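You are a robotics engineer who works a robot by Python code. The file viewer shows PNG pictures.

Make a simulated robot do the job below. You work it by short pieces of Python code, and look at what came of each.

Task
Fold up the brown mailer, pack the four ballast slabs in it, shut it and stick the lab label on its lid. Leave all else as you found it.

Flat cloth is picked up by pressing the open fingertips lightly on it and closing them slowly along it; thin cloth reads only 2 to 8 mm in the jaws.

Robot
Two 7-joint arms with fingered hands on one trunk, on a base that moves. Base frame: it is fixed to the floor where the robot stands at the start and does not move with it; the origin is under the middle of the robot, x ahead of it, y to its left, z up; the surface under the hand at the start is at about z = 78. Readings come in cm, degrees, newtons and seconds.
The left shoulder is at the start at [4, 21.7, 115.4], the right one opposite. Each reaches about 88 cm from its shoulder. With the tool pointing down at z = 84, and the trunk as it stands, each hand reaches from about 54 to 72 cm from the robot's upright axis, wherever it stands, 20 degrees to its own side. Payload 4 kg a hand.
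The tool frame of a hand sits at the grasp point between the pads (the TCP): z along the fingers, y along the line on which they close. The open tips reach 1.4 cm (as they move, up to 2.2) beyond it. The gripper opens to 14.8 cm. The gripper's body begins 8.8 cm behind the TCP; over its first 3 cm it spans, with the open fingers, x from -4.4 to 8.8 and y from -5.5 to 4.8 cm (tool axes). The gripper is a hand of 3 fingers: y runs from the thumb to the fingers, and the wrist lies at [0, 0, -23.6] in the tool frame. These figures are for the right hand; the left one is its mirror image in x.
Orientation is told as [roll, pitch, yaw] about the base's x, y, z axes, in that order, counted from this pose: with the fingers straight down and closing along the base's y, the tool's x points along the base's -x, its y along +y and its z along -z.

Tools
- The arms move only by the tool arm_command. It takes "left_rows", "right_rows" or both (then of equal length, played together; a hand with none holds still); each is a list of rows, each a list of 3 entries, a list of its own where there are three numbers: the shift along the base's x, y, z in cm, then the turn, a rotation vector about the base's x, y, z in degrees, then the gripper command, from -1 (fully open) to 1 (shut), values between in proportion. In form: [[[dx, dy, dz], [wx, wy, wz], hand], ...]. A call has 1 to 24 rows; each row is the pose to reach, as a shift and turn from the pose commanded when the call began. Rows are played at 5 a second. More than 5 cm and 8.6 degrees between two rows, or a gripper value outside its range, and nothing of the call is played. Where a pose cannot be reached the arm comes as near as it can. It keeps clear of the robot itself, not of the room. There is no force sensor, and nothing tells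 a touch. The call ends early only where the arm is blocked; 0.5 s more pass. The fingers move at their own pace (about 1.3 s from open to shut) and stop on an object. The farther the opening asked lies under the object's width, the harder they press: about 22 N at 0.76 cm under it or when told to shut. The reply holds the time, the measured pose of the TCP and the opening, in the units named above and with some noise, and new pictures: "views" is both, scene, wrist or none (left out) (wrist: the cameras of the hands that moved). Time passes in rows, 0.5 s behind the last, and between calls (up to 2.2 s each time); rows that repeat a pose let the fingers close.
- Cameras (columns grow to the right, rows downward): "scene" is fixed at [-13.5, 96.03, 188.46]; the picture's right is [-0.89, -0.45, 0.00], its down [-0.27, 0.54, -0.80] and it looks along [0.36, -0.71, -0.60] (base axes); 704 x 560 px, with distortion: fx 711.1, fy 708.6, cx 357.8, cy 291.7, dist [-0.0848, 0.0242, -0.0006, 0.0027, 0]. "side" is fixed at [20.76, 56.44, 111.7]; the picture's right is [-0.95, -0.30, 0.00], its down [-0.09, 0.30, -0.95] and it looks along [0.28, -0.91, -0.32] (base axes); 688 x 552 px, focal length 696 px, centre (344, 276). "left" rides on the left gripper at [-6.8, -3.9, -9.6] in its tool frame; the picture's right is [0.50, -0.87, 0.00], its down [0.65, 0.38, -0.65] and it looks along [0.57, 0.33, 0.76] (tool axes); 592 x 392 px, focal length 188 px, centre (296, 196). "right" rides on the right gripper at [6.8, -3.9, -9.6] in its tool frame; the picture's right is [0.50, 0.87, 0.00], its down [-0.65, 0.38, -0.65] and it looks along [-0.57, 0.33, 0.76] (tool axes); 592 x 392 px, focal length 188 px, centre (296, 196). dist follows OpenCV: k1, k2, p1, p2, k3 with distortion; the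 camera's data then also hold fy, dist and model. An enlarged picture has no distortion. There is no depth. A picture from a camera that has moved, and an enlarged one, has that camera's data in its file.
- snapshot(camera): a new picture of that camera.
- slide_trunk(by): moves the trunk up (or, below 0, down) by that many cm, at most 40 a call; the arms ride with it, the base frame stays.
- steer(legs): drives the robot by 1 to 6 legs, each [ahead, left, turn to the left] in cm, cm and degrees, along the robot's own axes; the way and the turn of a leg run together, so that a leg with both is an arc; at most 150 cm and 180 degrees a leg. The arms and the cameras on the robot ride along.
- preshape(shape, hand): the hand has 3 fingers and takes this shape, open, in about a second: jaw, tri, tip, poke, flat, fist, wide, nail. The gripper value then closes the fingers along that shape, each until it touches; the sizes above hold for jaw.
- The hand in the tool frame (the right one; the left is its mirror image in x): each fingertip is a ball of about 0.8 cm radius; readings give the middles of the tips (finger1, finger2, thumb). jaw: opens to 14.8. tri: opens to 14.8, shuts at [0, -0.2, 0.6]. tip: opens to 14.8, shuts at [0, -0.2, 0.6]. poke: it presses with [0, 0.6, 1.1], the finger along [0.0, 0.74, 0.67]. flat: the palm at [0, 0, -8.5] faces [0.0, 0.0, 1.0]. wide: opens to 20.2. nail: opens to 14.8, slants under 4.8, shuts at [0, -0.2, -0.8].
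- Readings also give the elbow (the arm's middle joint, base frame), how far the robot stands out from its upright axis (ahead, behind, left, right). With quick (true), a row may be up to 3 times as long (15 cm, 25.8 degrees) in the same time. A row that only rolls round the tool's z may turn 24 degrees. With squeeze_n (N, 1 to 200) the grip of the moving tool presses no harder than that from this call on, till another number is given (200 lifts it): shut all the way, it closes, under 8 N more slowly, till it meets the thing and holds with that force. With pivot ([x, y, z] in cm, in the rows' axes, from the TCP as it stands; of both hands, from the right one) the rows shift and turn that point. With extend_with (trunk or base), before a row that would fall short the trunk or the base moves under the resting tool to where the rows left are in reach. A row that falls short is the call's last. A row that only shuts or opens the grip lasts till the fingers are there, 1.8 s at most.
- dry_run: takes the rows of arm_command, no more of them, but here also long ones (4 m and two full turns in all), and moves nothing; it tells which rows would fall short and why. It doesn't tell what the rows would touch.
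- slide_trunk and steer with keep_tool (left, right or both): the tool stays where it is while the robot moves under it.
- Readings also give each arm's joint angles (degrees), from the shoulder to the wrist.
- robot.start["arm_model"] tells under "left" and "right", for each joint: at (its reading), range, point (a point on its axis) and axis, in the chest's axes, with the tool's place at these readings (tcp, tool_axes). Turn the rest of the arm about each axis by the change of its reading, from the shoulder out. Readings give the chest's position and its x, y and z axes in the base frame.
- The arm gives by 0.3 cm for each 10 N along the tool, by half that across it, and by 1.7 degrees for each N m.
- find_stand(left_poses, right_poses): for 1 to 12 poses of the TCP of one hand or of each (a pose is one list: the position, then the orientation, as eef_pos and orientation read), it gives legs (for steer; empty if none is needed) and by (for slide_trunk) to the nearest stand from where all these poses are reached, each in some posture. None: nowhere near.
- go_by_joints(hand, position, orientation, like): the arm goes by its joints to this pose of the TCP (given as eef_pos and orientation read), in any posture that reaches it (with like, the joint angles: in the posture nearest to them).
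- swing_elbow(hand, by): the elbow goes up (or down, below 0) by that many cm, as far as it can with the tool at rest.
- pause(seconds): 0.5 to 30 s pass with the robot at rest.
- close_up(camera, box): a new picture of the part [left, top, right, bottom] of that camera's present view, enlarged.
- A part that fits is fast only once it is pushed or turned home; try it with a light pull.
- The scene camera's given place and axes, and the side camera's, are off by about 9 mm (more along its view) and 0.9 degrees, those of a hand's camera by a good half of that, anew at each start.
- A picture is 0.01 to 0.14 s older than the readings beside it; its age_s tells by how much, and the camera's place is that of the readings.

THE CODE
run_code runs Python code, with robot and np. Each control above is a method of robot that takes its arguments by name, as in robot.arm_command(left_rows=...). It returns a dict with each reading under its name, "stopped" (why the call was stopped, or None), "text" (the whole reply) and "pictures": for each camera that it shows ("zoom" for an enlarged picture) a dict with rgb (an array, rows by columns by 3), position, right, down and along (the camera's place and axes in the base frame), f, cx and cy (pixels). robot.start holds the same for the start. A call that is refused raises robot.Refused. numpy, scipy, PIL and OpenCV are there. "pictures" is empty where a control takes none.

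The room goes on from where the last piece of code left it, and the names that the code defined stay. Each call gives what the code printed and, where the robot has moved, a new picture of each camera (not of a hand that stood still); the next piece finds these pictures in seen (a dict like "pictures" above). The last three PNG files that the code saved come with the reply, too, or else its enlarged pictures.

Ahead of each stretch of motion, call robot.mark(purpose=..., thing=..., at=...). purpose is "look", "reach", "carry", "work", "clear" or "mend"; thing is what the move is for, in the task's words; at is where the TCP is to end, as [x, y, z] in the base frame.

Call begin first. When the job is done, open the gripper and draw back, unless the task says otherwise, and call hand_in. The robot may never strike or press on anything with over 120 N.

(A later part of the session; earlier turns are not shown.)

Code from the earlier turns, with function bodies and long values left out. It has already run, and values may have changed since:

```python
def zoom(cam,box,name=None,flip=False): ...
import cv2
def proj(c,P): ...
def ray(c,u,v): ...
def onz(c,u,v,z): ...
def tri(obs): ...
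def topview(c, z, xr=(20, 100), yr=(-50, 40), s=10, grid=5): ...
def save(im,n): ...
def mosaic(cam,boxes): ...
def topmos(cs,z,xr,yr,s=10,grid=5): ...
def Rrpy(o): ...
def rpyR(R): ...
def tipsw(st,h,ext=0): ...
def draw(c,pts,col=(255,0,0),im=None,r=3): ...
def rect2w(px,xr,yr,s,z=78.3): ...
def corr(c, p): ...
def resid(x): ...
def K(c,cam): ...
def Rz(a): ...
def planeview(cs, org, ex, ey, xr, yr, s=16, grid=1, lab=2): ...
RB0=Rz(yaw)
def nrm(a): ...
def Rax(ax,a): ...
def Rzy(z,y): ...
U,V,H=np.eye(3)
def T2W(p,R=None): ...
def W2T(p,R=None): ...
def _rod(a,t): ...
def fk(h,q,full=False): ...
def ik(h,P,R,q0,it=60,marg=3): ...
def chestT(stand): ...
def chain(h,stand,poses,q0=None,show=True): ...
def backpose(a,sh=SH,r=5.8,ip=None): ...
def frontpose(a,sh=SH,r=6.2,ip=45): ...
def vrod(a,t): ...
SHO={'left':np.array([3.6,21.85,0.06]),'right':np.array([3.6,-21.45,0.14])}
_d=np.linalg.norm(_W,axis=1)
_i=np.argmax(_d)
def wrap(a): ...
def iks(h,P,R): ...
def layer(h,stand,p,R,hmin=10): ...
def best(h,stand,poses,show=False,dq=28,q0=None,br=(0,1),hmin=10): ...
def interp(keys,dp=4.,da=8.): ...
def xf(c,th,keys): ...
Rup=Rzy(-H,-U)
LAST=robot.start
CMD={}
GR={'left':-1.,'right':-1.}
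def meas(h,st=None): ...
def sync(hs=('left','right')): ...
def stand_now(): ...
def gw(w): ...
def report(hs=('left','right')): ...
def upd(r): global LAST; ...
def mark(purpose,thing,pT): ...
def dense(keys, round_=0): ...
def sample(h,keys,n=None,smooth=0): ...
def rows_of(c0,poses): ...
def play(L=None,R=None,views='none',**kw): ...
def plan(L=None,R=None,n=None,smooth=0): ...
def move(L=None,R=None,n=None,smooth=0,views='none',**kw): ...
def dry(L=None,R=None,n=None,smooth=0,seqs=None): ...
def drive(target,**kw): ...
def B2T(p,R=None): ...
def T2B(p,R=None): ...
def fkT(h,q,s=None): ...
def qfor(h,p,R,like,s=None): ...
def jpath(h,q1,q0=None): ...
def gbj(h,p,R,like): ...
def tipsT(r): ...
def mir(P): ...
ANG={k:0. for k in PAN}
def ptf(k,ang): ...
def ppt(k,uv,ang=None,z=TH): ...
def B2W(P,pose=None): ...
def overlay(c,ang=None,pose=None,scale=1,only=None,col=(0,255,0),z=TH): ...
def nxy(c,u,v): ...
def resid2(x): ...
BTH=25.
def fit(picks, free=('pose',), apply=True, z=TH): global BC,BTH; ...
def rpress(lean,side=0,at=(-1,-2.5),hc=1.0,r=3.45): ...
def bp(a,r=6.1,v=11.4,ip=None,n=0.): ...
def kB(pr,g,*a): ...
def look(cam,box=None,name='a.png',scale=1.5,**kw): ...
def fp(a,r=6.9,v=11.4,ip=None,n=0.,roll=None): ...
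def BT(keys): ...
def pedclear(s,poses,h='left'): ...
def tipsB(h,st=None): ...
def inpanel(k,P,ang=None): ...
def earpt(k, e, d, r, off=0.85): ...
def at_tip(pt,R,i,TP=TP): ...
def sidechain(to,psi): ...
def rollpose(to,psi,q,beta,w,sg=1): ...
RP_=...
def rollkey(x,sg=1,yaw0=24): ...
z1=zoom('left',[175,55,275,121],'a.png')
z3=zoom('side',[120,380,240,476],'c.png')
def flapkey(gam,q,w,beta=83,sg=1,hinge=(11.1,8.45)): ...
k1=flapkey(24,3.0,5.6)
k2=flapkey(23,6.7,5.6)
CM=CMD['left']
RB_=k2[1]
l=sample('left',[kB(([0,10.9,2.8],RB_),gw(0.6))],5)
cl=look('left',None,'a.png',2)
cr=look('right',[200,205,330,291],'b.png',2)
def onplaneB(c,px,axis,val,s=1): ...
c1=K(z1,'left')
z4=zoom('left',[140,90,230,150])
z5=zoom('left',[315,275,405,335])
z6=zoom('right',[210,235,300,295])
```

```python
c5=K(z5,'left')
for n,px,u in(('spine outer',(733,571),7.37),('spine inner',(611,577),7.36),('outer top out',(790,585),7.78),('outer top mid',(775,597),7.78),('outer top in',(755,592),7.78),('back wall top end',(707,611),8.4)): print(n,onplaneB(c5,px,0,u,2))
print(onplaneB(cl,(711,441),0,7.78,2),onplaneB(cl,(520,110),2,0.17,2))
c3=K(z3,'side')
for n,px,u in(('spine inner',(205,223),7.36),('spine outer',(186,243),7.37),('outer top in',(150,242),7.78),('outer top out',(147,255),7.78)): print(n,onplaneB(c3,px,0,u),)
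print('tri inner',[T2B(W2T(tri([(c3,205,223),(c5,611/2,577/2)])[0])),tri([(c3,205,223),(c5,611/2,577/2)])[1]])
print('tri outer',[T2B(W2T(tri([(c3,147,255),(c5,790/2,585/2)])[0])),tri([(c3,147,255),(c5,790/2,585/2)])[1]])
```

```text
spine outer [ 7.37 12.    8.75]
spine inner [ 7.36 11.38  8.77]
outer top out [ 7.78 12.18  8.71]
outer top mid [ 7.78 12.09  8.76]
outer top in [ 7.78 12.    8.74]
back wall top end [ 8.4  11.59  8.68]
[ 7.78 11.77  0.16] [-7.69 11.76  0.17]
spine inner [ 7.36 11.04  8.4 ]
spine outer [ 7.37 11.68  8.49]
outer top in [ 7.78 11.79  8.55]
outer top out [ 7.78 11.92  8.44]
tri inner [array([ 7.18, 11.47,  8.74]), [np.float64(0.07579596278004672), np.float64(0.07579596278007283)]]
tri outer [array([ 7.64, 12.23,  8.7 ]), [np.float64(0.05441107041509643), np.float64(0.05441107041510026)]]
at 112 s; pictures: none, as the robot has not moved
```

```python
c0=CMD['right']; RPRESS=c0
R12=Rax(U,-5)@RB_
print(R12[:,2])
l=sample('left',[kB(([0,10.9,3.3],Rax(U,-2)@RB_),gw(0.6)),kB(([0,11.35,3.55],R12),gw(0.6))],5)
r=sample('right',[(c0[0]+[0,0,-0.6],c0[1],GR['right'])],2)
mark('work','brown mailer',l[-1][0])
play(l,r); report()
cl=look('left',None,'a.png',2); cr=look('right',[200,205,330,291],'b.png',2)
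print(tipsB('left'))
```

```text
[ 0.   -0.21 -0.98]
t 113.2 stopped None
left T [-7.9  31.12  3.17] off [-0.2  -0.15 -0.38] [ 0.11  0.26 -0.25] w 2.03 q [  64.    5.  -37.   63.  101. -138.    5.] tips [[-0.55, 0.7, 0.13], [0.59, 0.72, 0.15], [-0.03, -1.33, 0.32]]
right T [-0.78 18.15  1.83] off [0.14 0.03 1.43] [ 0.24 -0.33  0.13] w 1.7 q [  80.    5.  -71.   43.  108. -115. -114.] tips [[1.3, 0.8, 0.69], [-1.42, 0.79, 0.56], [-0.03, -1.5, 0.5]]
[[-0.79 10.57  3.19]
 [ 0.35 10.54  3.17]
 [-0.26 12.51  2.58]]
at 113 s; pictures: scene, left, side, a.png, b.png
```

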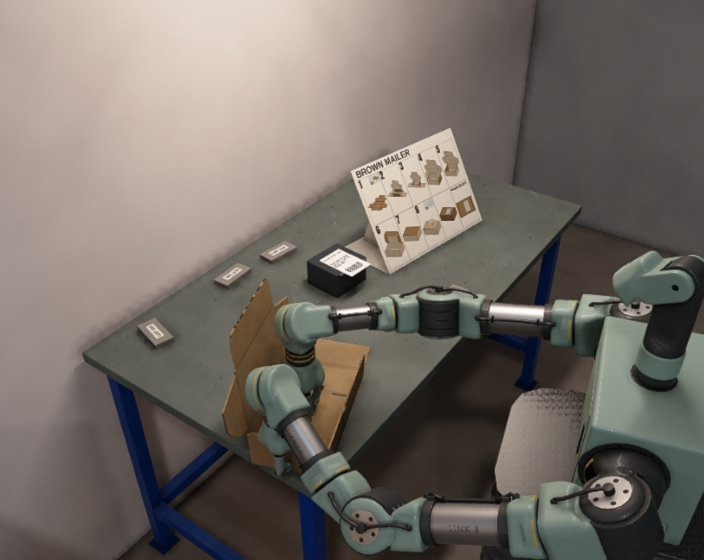

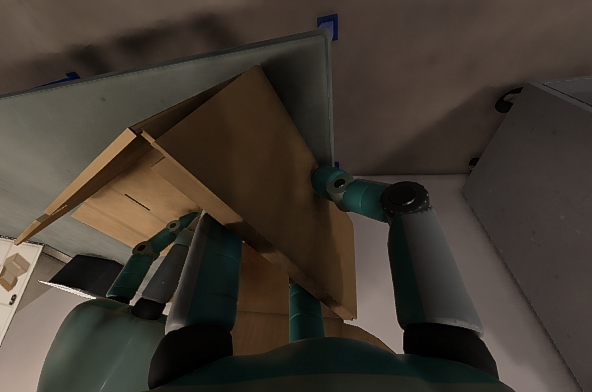

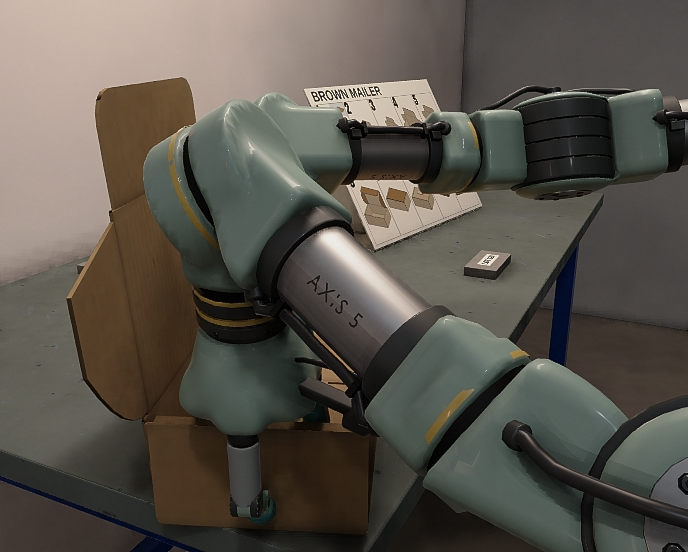

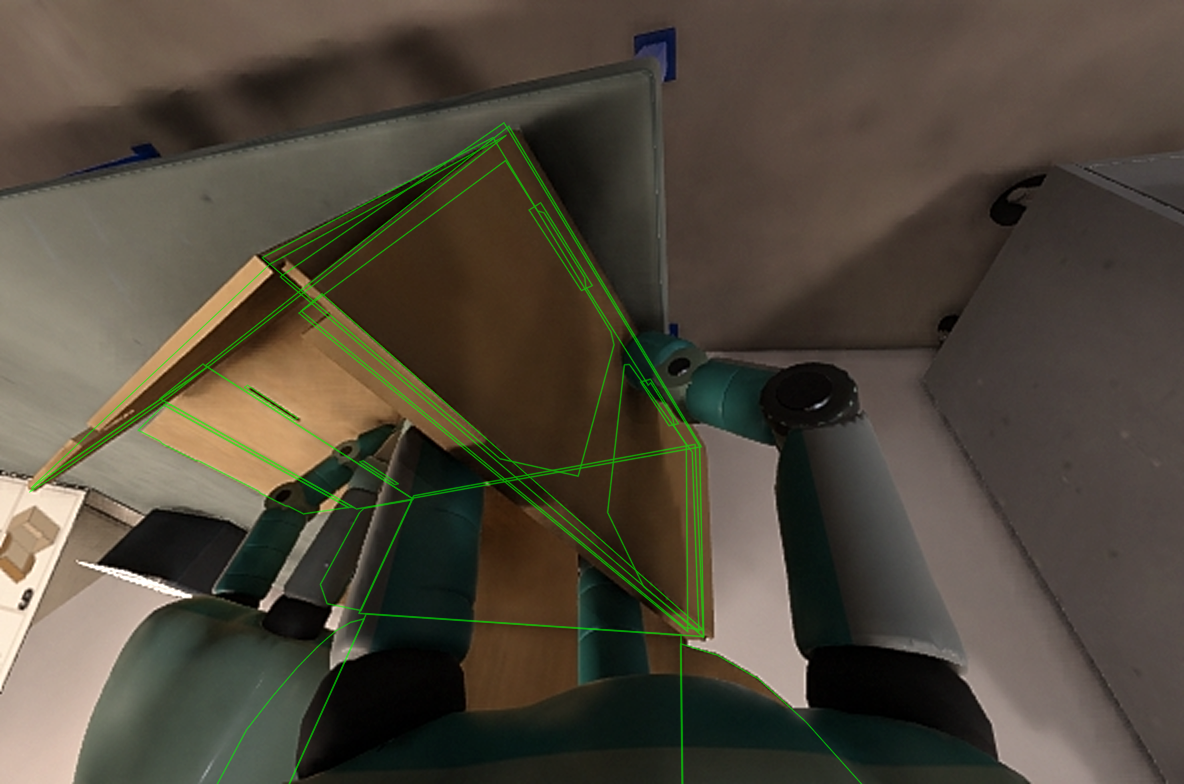

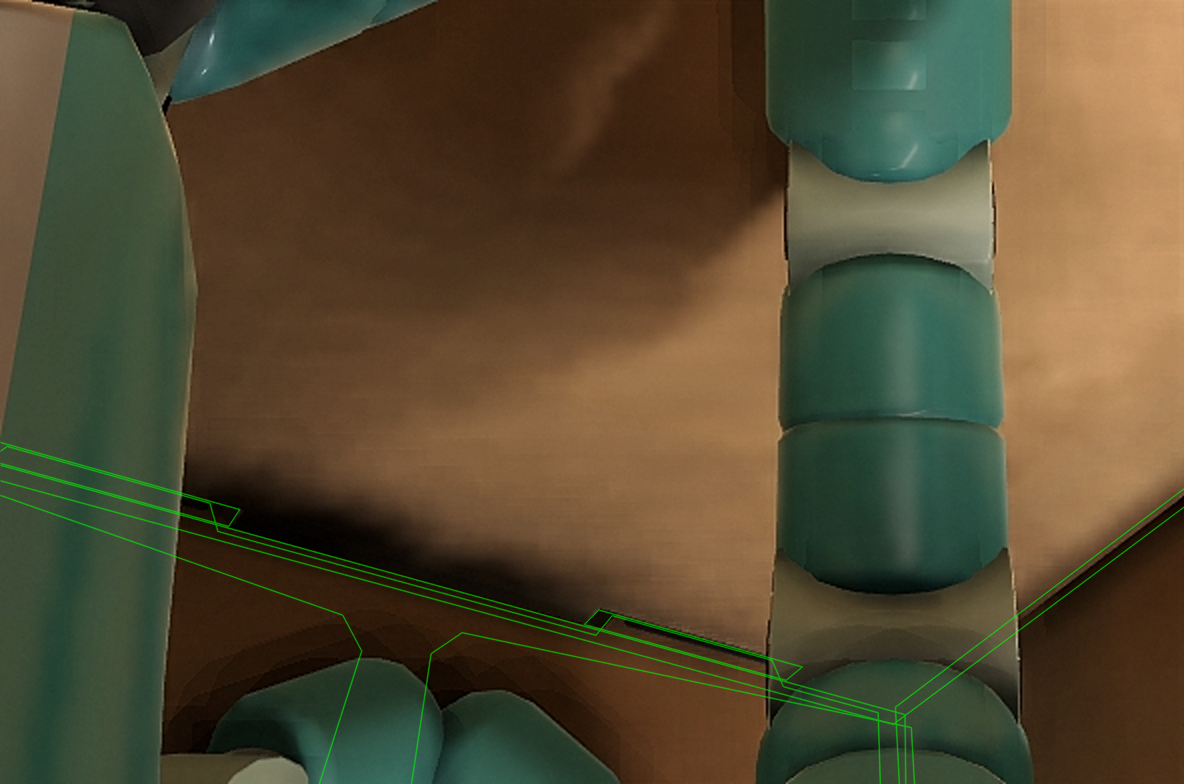

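```python
l=sample('left',[kB(([0,11.25,2.6],Rax(U,-1)@RB_),gw(0.6))],3)
r=sample('right',[(RPRESS[0]+[0,0,0.2],RPRESS[1],GR['right'])],2)
play(l,r); report()
z6=zoom('right',[210,245,300,305]); save(np.clip(cv2.resize(z6['rgb'],None,fx=2,fy=2,interpolation=cv2.INTER_CUBIC)*3.0,0,255).astype(np.uint8),'c.png')
print(tipsB('left'))
```

```text
t 114.4 stopped None
left T [-7.79 31.02  3.15] off [-0.11 -0.16  0.55] [ 0.2  -0.24 -0.35] w 1.74 q [  66.    4.  -39.   62.  100. -139.    6.] tips [[-0.55, 0.7, 0.13], [0.49, 0.74, 0.22], [-0.09, -1.28, 0.34]]
right T [-0.98 18.13  1.91] off [-0.06  0.01  0.71] [ 0.24 -0.33  0.03] w 1.28 q [  80.    6.  -71.   43.  108. -115. -114.] tips [[1.4, 0.71, 0.61], [-1.31, 0.68, 0.63], [0.01, -1.51, 0.65]]
[[-0.72 10.43  3.11]
 [ 0.32 10.37  3.04]
 [-0.24 12.36  2.64]]
at 114 s; pictures: scene, right, left, side, c.png
```

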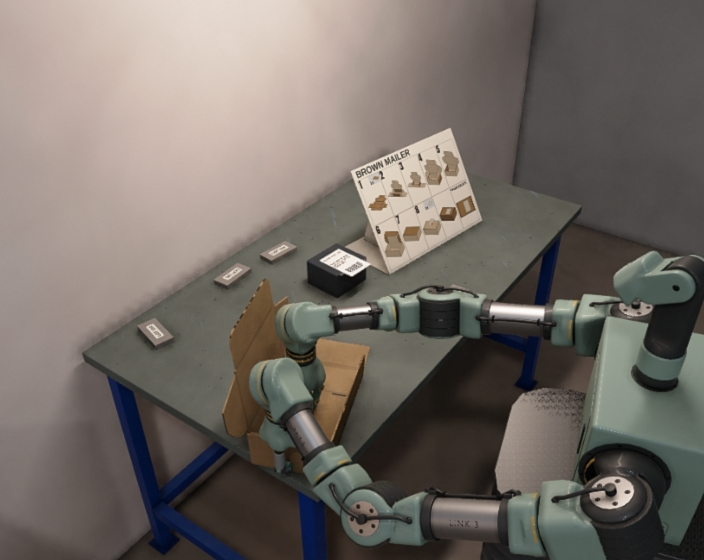

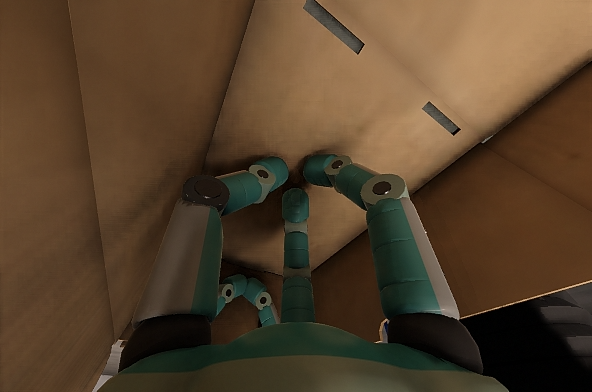

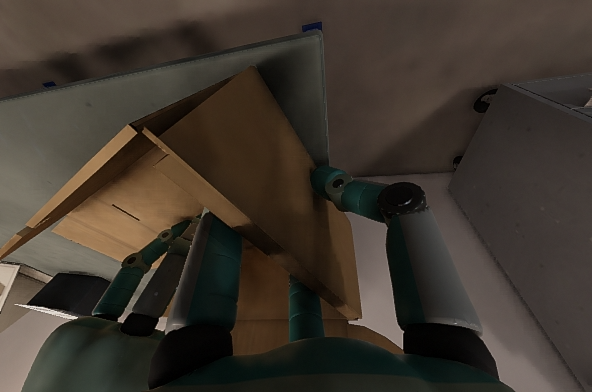

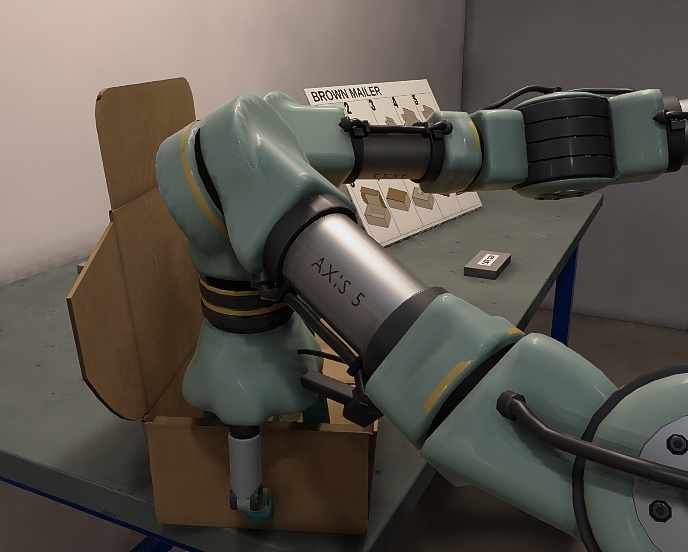

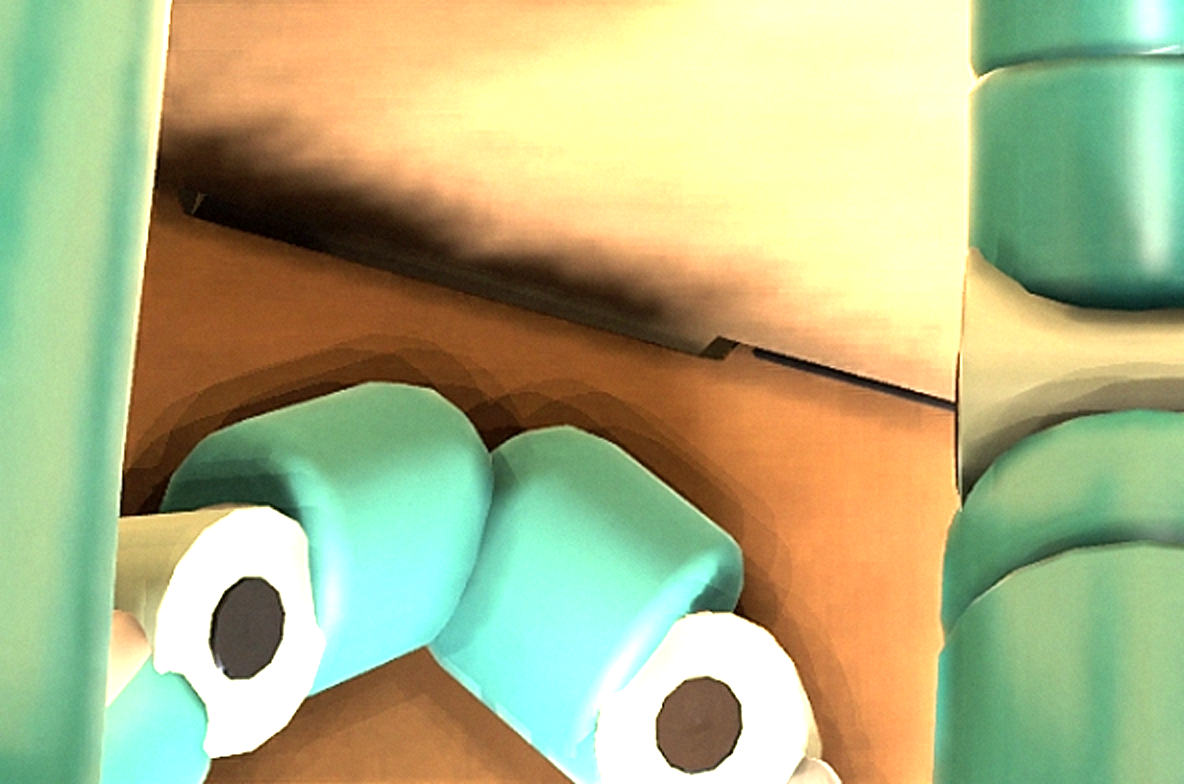

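```python
import inspect, time
names=[n for n,v in globals().items() if callable(v) and getattr(v,'__module__',None) in ('__main__',None,'builtins') and inspect.isfunction(v)]
c1=look('scene',None,'a.png',1.5)
c2=look('side',None,'b.png',1.5)
c3=look('right',None,'c.png',2)
```

```text
at 114 s; pictures: a.png, b.png, c.png
```

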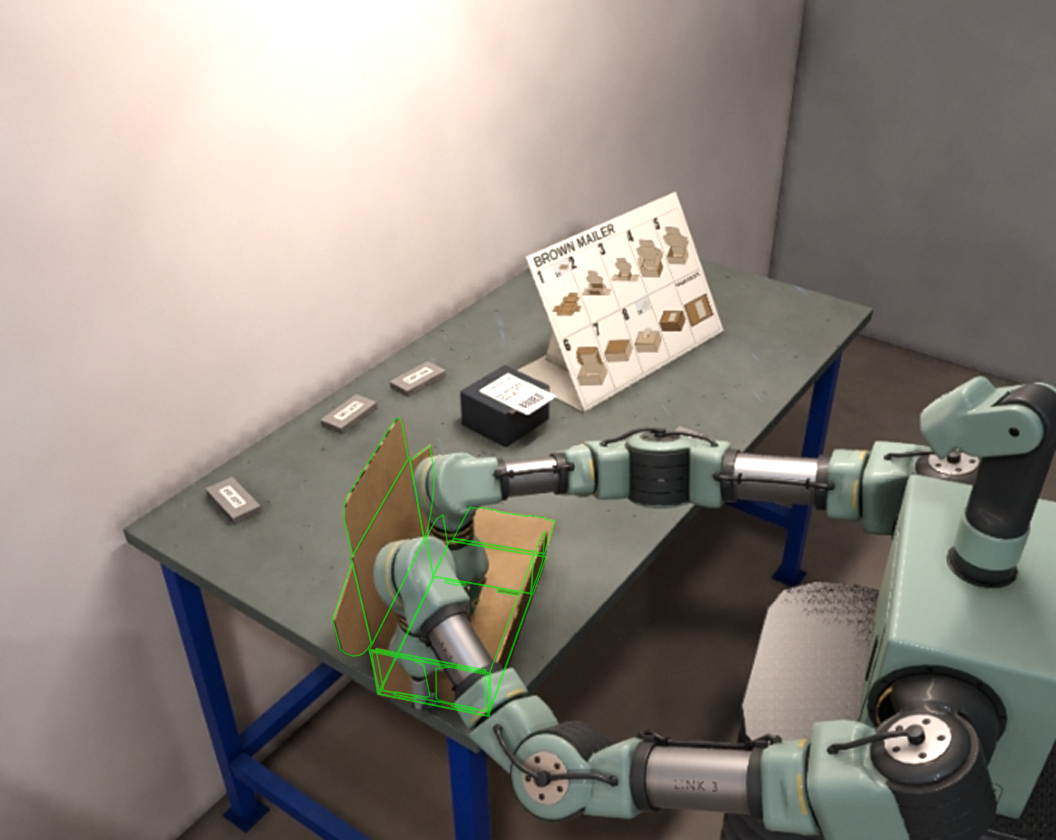

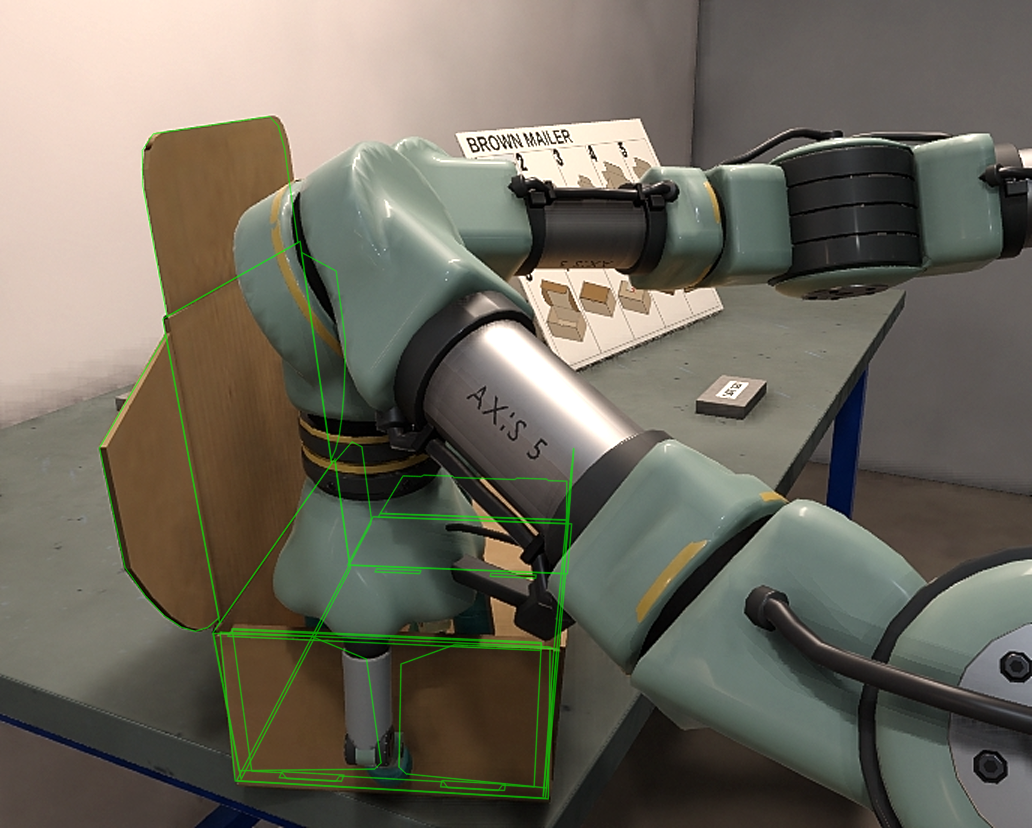

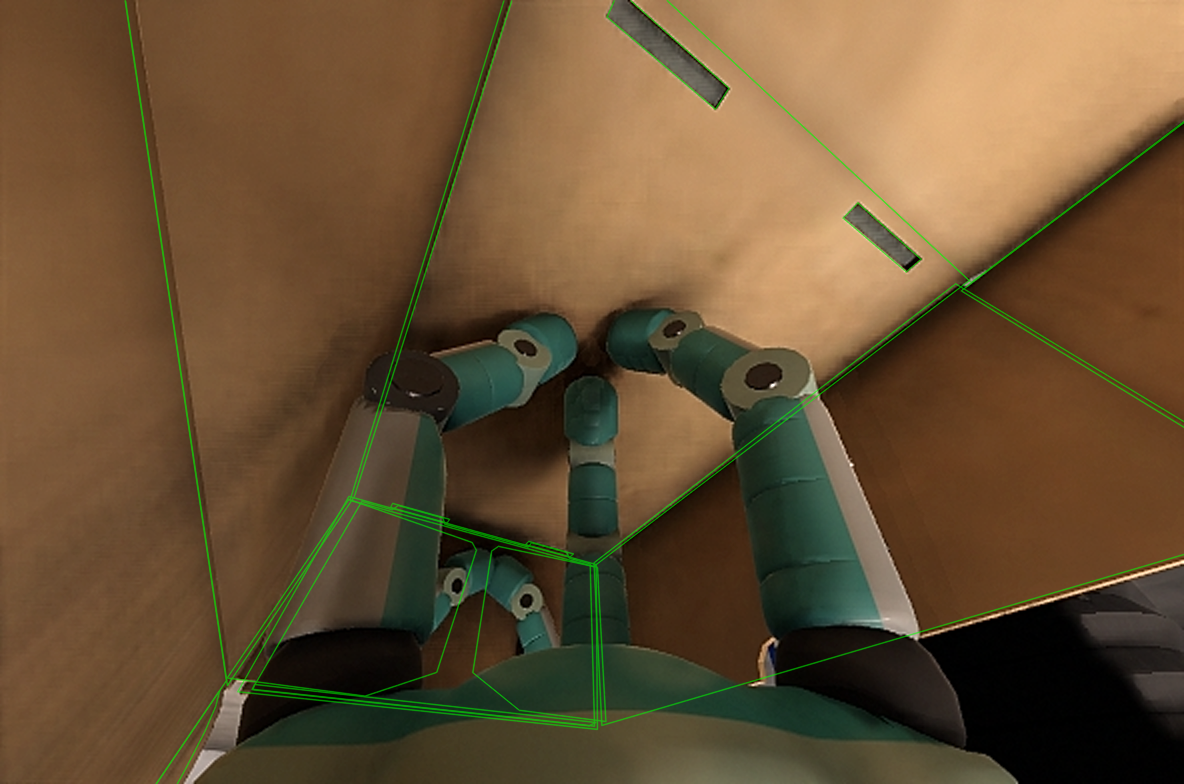

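```python
import linecache
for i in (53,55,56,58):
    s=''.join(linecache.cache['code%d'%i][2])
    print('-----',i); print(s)
report()
print(robot.start['arm_model']['right'])
print(LAST['text'])
```

```text
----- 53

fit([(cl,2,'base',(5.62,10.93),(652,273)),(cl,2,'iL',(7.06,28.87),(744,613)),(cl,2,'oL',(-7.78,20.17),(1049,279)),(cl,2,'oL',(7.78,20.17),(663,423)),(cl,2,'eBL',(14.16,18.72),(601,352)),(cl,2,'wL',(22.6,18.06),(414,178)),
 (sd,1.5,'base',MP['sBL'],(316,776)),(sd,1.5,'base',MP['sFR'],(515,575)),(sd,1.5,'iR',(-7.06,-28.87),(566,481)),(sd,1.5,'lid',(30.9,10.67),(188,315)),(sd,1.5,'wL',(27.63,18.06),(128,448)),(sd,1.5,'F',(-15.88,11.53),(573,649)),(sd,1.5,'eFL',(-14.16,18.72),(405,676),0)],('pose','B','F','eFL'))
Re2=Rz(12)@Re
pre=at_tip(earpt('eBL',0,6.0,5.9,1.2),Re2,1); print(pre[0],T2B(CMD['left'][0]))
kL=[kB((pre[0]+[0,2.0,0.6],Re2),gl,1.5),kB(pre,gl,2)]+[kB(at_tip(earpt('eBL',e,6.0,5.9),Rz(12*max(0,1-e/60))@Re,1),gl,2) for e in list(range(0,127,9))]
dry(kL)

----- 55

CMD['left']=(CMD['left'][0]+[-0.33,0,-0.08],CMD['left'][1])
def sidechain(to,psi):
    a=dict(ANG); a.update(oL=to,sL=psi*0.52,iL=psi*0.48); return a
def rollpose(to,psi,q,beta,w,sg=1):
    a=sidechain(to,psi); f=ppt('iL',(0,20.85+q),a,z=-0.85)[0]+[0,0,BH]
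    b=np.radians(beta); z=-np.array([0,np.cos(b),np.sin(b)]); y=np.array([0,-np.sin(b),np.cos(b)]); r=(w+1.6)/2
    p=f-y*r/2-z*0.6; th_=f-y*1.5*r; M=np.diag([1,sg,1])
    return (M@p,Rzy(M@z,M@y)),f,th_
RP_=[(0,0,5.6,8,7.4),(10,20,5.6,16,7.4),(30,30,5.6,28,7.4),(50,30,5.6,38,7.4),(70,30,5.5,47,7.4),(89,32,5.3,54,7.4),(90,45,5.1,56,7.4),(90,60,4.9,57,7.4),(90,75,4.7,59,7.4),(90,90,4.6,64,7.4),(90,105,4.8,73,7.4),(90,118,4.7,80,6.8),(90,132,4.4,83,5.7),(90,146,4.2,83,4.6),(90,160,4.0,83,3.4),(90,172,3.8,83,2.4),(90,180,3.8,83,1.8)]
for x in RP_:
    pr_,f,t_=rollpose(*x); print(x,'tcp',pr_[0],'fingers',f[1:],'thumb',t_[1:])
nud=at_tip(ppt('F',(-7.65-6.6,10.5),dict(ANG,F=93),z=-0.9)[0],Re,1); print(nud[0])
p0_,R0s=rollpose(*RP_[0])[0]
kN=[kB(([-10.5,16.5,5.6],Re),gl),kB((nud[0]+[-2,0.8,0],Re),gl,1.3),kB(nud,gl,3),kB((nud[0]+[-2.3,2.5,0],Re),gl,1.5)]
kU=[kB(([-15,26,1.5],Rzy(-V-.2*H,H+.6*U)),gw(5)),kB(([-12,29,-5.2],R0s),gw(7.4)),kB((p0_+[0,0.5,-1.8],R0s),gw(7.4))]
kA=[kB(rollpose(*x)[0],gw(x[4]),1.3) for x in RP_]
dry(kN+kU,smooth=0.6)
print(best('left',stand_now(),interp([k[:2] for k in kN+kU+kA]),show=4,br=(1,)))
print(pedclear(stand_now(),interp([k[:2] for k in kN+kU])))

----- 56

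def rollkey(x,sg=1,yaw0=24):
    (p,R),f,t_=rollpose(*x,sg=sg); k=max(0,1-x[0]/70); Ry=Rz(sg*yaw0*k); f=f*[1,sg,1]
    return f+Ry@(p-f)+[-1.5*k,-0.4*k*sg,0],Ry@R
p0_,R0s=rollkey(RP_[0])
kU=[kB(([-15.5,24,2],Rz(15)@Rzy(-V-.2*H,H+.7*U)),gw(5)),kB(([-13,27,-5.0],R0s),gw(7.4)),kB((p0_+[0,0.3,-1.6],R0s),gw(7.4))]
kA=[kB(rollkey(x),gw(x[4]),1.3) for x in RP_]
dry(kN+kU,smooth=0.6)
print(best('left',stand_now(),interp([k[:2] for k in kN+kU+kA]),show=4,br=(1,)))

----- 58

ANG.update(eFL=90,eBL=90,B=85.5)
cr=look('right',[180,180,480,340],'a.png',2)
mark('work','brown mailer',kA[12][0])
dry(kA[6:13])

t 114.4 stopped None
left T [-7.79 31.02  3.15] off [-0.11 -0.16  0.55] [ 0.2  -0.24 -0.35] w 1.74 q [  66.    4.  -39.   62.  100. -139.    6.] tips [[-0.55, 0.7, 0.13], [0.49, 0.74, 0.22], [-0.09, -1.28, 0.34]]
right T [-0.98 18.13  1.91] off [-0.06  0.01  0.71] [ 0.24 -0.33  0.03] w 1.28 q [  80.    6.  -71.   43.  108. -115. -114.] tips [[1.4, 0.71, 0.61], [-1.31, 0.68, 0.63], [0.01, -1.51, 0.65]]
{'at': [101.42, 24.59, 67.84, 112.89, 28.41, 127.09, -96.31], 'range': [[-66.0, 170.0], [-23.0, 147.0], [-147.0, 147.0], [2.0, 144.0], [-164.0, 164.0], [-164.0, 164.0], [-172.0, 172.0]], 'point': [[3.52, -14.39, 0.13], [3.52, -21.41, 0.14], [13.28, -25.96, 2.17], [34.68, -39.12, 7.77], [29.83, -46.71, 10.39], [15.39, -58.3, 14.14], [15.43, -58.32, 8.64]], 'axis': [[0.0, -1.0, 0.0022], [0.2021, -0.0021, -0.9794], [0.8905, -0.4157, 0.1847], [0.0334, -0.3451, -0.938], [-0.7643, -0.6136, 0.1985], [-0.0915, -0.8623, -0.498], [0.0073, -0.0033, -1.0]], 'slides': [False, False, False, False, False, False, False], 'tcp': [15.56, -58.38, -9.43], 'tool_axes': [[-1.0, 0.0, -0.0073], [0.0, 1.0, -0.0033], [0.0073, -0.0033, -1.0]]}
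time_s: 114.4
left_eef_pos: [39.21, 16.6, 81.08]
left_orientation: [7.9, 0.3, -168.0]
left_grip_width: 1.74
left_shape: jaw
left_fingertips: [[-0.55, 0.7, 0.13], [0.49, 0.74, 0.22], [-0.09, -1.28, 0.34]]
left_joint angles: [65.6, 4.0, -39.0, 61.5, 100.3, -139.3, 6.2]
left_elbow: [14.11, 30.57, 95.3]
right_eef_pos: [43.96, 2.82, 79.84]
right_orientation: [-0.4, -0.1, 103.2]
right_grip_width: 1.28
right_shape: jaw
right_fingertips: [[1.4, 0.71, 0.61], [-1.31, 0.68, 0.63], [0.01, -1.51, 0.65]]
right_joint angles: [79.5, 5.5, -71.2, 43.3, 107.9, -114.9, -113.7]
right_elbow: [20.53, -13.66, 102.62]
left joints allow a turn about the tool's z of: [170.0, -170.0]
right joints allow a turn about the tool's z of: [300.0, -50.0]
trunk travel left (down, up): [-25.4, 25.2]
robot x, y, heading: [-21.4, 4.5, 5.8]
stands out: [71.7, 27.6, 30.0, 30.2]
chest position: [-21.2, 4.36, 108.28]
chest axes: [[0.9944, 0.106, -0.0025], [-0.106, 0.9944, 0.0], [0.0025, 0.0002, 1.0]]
at 114 s; pictures: none, as the robot has not moved
```

```python
print(_d[_i],_d[-1],SHO)
def pitchR(beta,sg=-1):
    b=np.radians(beta); M=np.diag([1,sg,1]); return Rzy(M@-np.array([0,np.cos(b),np.sin(b)]),M@np.array([0,-np.sin(b),np.cos(b)]))
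RE=pitchR(52); TP3=tipsT(3.0); print((RE@TP3.T).T)
ANG0=dict(ANG)
iF=int(np.argmin((RE@TP3.T)[0,:2])); iB=1-iF
earF=[at_tip(earpt('eFR',e,5.6,5.2),RE,iF,TP3) for e in range(0,127,18)]
earB=[at_tip(earpt('eBR',e,5.6,5.2),RE,iB,TP3) for e in range(0,127,18)]
for p,_ in earF: print(p,p+RE@TP3[2])
rollR=[rollkey(x,-1,15) for x in RP_]
under=[(rollR[0][0]+[0,-0.3,-2.4],rollR[0][1])]
Lhold=(np.array([1.0,3.0,1.5]),Rzy(-H,-V))
pL,RL=T2B(*CMD['left'])
S0=stand_now(); print(S0)
for bc,th in(((-8.3,19),-30),((-8.3,16),-30),((-8.3,22),-30),((-7,19),-36),((-9,19),-26)):
    Rs=interp(xf(bc,th,earF+earB+[(np.array([0,-32,5]),pitchR(25))]+under+rollR))
    print(bc,th,'R',round(best('right',S0,Rs,br=(1,)),1),'ped',round(pedclear(S0,Rs,'right'),1),'Lhold',round(best('left',S0,xf(bc,th,[Lhold]),br=(1,)),1),
      'Lpinch',[round(best('left',S0,xf(bc,th,[(pL,Rax(V,-a)@Rax(U,b)@RL)]),br=(1,)),1) for a,b in((0,0),(0,8),(6,8),(10,8))])
```

```text
64.57805876656403 14.52736394382156 {'left': array([ 3.6 , 21.85,  0.06]), 'right': array([  3.6 , -21.45,   0.14])}
[[-2.6   1.55  0.45]
 [ 2.6   1.55  0.45]
 [ 0.   -1.99 -2.32]]
[ -6.3  -18.6    4.86] [ -6.3  -20.6    2.54]
[ -4.52 -18.63   4.95] [ -4.52 -20.62   2.63]
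[ -2.82 -18.1    5.04] [ -2.82 -20.1    2.72]
[ -1.37 -17.08   5.11] [ -1.37 -19.08   2.79]
[ -0.31 -15.66   5.17] [ -0.31 -17.65   2.85]
[  0.27 -13.98   5.2 ] [  0.27 -15.97   2.88]
[  0.3 -12.2   5.2] [  0.3  -14.19   2.88]
[ -0.23 -10.5    5.17] [ -0.23 -12.49   2.85]
[np.float64(-65.82578722623387), np.float64(9.774498623846652), np.float64(14.612706704953155), 108.28]
(-8.3, 19) -30 R -1.2 ped 6.6 Lhold 16.2 Lpinch [-200, -200, np.float64(23.7), np.float64(28.4)]
(-8.3, 16) -30 R 0.7 ped 7.5 Lhold 11.7 Lpinch [-200, -200, np.float64(20.6), np.float64(25.4)]
(-8.3, 22) -30 R -2.6 ped 6.0 Lhold 20.2 Lpinch [-200, -200, np.float64(23.7), np.float64(31.1)]
(-7, 19) -36 R -6.9 ped 5.2 Lhold 10.1 Lpinch [-200, -200, -200, np.float64(13.6)]
(-9, 19) -26 R 3.3 ped 7.6 Lhold 18.7 Lpinch [-200, np.float64(17.4), np.float64(28.0), np.float64(31.9)]
at 114 s; pictures: none, as the robot has not moved
```

```python
bc,th=(-8.3,19),-30
Rs=interp(xf(bc,th,earF+earB+[(np.array([0,-32,5]),pitchR(25))]+under+rollR))
print(best('right',S0,Rs,br=(1,),show=4))
print('br0',best('right',S0,Rs,br=(0,)))
res=[]
t0=time.time()
for su in(-70,-65,-60):
  for sv in(10,18,26,34):
    for hd in(15,0,-12,-25):
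      for z in(108.3,):
        s=[su,sv,hd,z]
        l=best('left',s,xf(bc,th,[Lhold]),br=(1,)); lp=best('left',s,xf(bc,th,[(pL,RL)]),br=(1,))
        if l<5: continue
        r=best('right',s,Rs,br=(1,)); res.append((round(min(l,r),1),s,round(l),round(lp),round(r),round(pedclear(s,Rs,'right'),1)))
res.sort(key=lambda x:-x[0]); print(time.time()-t0)
for x in res[:25]: print(x)
```

```text
0 [-23.1   6.    4.9] [  24.   31.  -17.  143.  101. -131.   59.] m 1 el [-37. -24.   3.]
4 [-16.4   5.6   5.2] [  27.   26.  -10.  130.  103. -134.   48.] m 14 el [-35. -21.   2.]
8 [-13.2   6.6   5.1] [  31.   25.  -12.  123.   98. -129.   42.] m 21 el [-34. -20.   3.]
12 [-14.8   1.8   5.1] [  25.   29.   -4.  127.  106. -133.   41.] m 17 el [-36. -23.   3.]
16 [-14.5   8.5   5.3] [  31.   23.  -15.  125.   98. -131.   46.] m 19 el [-34. -19.   3.]
20 [-18.8   0.5   5.1] [   8.   32.    7.  136.   96. -107.   22.] m 8 el [-44. -27.   0.]
24 [-24.   -7.    1.5] [-27.  30.  25. 132. 100. -62. -27.] m 12 el [-63. -32.   2.]
28 [-23.2  -3.5  -0.6] [-28.  23.  14. 131.  85. -43. -34.] m 13 el [-66. -28.  -0.]
32 [-20.4  -0.3   9.3] [  4.  42.   5. 145.  87. -91.  31.] m -1 el [-45. -33.   4.]
36 [-15.5   6.5  13.3] [  55.   49.  -41.  130.  101. -100.   52.] m 14 el [-28. -30.  18.]
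40 [-13.   10.9  10.6] [  62.   39.  -50.  118.  102. -109.   55.] m 26 el [-25. -24.  18.]
44 [-12.7  11.4   7.7] [  79.   32.  -73.  102.  117. -114.   60.] m 42 el [-21. -19.  25.]
48 [-13.6   9.7   5.4] [  77.   33.  -74.  104.  117. -116.   61.] m 40 el [-22. -19.  24.]
49 [-13.8   9.4   5.2] [  76.   34.  -74.  104.  117. -116.   61.] m 40 el [-22. -20.  24.]
-1.2116509507378617
br0 -1.4757264223696454
6.100095987319946
(np.float64(31.6), [-70, 26, -12, 108.3], 32, 26, 35, np.float64(17.3))
(np.float64(29.6), [-65, 34, -25, 108.3], 45, 45, 30, np.float64(18.7))
(np.float64(26.1), [-70, 18, -12, 108.3], 45, 34, 26, np.float64(13.3))
(np.float64(24.4), [-60, 26, -25, 108.3], 47, 43, 24, np.float64(9.5))
(np.float64(24.4), [-60, 34, -25, 108.3], 47, 44, 24, np.float64(15.4))
(np.float64(24.0), [-65, 26, -12, 108.3], 38, 45, 24, np.float64(13.2))
(np.float64(24.0), [-65, 34, -12, 108.3], 24, 36, 25, np.float64(18.7))
(np.float64(23.8), [-65, 26, -25, 108.3], 47, 43, 24, np.float64(13.2))
(np.float64(22.2), [-70, 34, -25, 108.3], 39, 40, 22, np.float64(22.2))
(np.float64(21.2), [-70, 18, 0, 108.3], 21, -200, 21, np.float64(13.3))
(np.float64(20.9), [-60, 34, -12, 108.3], 29, 42, 21, np.float64(15.4))
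(np.float64(20.1), [-65, 18, -12, 108.3], 48, 43, 20, np.float64(8.8))
(np.float64(19.8), [-60, 18, -25, 108.3], 38, 41, 20, np.float64(4.5))
(np.float64(16.1), [-70, 10, 0, 108.3], 34, -200, 16, np.float64(10.7))
(np.float64(15.1), [-65, 10, -12, 108.3], 47, 42, 15, np.float64(5.8))
(np.float64(14.7), [-70, 26, -25, 108.3], 48, 45, 15, np.float64(17.3))
(np.float64(14.4), [-65, 26, 0, 108.3], 18, 27, 14, np.float64(13.2))
(np.float64(14.3), [-70, 10, -12, 108.3], 48, 36, 14, np.float64(10.7))
(np.float64(14.0), [-65, 18, -25, 108.3], 47, 41, 14, np.float64(8.8))
(np.float64(13.4), [-60, 26, -12, 108.3], 42, 44, 13, np.float64(9.5))
(np.float64(10.7), [-65, 18, 0, 108.3], 31, 37, 11, np.float64(8.8))
(np.float64(10.2), [-60, 34, 0, 108.3], 10, 23, 13, np.float64(15.4))
(np.float64(9.8), [-60, 18, -12, 108.3], 47, 42, 10, np.float64(4.5))
(np.float64(8.4), [-60, 10, -25, 108.3], 34, 40, 8, np.float64(1.1))
(np.float64(6.4), [-65, 10, 0, 108.3], 42, 39, 6, np.float64(5.8))
at 114 s; pictures: none, as the robot has not moved
```

```python
def rpull(at,lean=14,r=3.0,hc=2.4):
    R=Rax(V,lean)@Rup
    return np.array([at[0],at[1],hc])-R@np.array([0,r/2,0.6]),R
pp=rpull((-6.55,-6)); print(pp[0],pp[1][:,2],pp[0]+(pp[1]@tipsT(3).T).T)
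pL,RL=T2B(*CMD['left']); pL=np.array([-0.1,11.2,3.2]); print(RL[:,2])
c0=CMD['right']
kRa=[(c0[0]+[0,0,1.3],c0[1],GR['right'],2),kB(pp,gw(4.4),1.5)]
kLa=[kB((pL,RL),GR['left'])]
BC1=np.array([-9,19.]); BTH1=-27.5
P0=B2T(pL)[:2]; P1=BC1+(Rz(BTH1)@pL)[:2]
kLb=[];kRb=[]
for f in np.linspace(0,1,9)[1:]:
    th=BTH+(BTH1-BTH)*f; P=P0+(P1-P0)*f; c=P-(Rz(th)@pL)[:2]
    (a,),(b,)=xf(c,th,[(pL,Rax(V,-3*f)@Rax(U,7*f)@RL)]),xf(c,th,[pp])
    kLb.append((*a,GR['left'])); kRb.append((*b,gw(4.4)))
print(best('left',S0,[k[:2] for k in kLb],br=(1,),show=2)); print(best('right',S0,[k[:2] for k in kRb],br=(1,),show=2))
dry(kLa+kLb,kRa+kRb)
```

```text
[-4.95 -6.    2.62] [-0.24  0.   -0.97] [[-6.55 -8.6   2.4 ]
 [-6.55 -3.4   2.4 ]
 [-2.18 -6.    1.31]]
[-0.   -0.14 -0.99]
0 [-7.3 30.8  3.2] [ 86.  12. -89.  58. 122. -99. -14.] m 35 el [-34.  45.  28.]
2 [-6.3 30.3  3.2] [  86.    9.  -89.   52.  122. -101.  -28.] m 32 el [-33.  43.  28.]
4 [-5.4 29.8  3.2] [  86.    5.  -89.   46.  121. -102.  -41.] m 28 el [-32.  41.  28.]
6 [-4.4 29.2  3.2] [  86.    2.  -89.   41.  120. -102.  -55.] m 25 el [-32.  39.  28.]
7 [-3.9 29.   3.2] [  86.    1.  -89.   39.  120. -102.  -62.] m 24 el [-31.  38.  28.]
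23.959941635588958
0 [-7.5 13.   2.6] [  80.   13.  -77.   54.  132. -131.  -92.] m 32 el [-20.  -7.  25.]
2 [-10.3  12.9   2.6] [  76.   18.  -72.   67.  133. -131.  -72.] m 31 el [-21. -10.  23.]
4 [-12.9  13.6   2.6] [  77.   21.  -76.   76.  132. -122.  -59.] m 32 el [-21. -12.  23.]
6 [-15.2  15.    2.6] [  76.   23.  -76.   83.  130. -117.  -45.] m 34 el [-21. -13.  23.]
7 [-16.2  16.    2.6] [  76.   23.  -77.   86.  128. -115.  -38.] m 36 el [-21. -13.  23.]
31.223037276179497
11 rows; every row is in reach
left fingertips at the last pose, as now bent (base frame): [[41.9, 13.7, 81.0], [42.7, 13.1, 81.0], [43.5, 15.0, 80.7]]
right fingertips at the last pose, as now bent (base frame): [[27.0, 2.3, 80.2], [28.6, 4.5, 80.2], [29.6, 2.2, 79.6]]
at 114 s; pictures: scene, side
```

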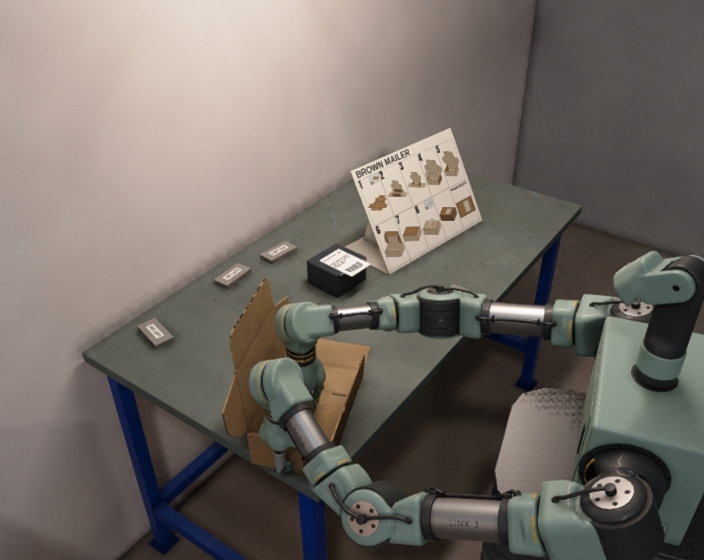

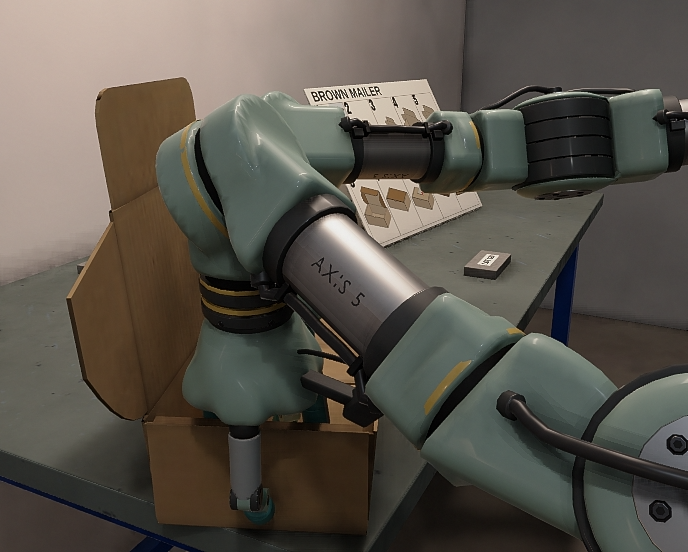

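```python
pp=rpull((-6.25,-6),lean=11,hc=2.2)
kRa=[(c0[0]+[0,0,1.3],c0[1],GR['right'],2),kB(pp,gw(4.4),1.5)]
kRb=[]
for f in np.linspace(0,1,9)[1:]:
    th=BTH+(BTH1-BTH)*f; P=P0+(P1-P0)*f; c=P-(Rz(th)@pL)[:2]
    kRb.append((*xf(c,th,[pp])[0],gw(4.4)))
mark('reach','brown mailer',kRa[-1][0])
move(kLa,kRa); report()
mark('carry','brown mailer',kRb[-1][0])
move(kLb,kRb,n=13); report()
BC=BC1.copy(); BTH=BTH1
sc=look('scene',[150,250,450,490],'a.png',1.5); sd=look('side',None,'b.png',1.5); cr=look('right',None,'c.png',2)
```

```text
t 115.7 stopped None
left T [-7.76 31.    3.2 ] off [-0.02 -0.1  -0.  ] [ 0.35 -0.08 -0.45] w 1.74 q [  65.    4.  -39.   62.  100. -140.    7.] tips [[-0.55, 0.7, 0.13], [0.49, 0.74, 0.22], [-0.09, -1.28, 0.34]]
right T [-5.76 13.19  2.58] off [ 0.03 -0.22  0.08] [ 0.13 -0.06 -0.05] w 4.33 q [  80.   13.  -76.   55.  127. -129.  -99.] tips [[2.64, 1.45, 0.59], [-2.6, 1.49, 0.6], [-0.03, -3.0, 0.58]]
t 119.5 stopped None
left T [-3.94 28.96  3.13] off [-0.03 -0.02 -0.07] [-0.04  0.13  0.21] w 1.69 q [  72.   -5.  -40.   42.   86. -129.  -55.] tips [[-0.54, 0.63, 0.03], [0.54, 0.68, 0.2], [-0.09, -1.28, 0.34]]
right T [-15.88  15.78   2.46] off [ 0.03 -0.05 -0.04] [-0.18 -0.13  0.11] w 4.36 q [  81.   24.  -85.   90.  126. -107.  -38.] tips [[2.64, 1.45, 0.59], [-2.6, 1.49, 0.6], [-0.03, -3.0, 0.58]]
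at 119 s; pictures: scene, right, left, side, a.png, b.png, c.png
```

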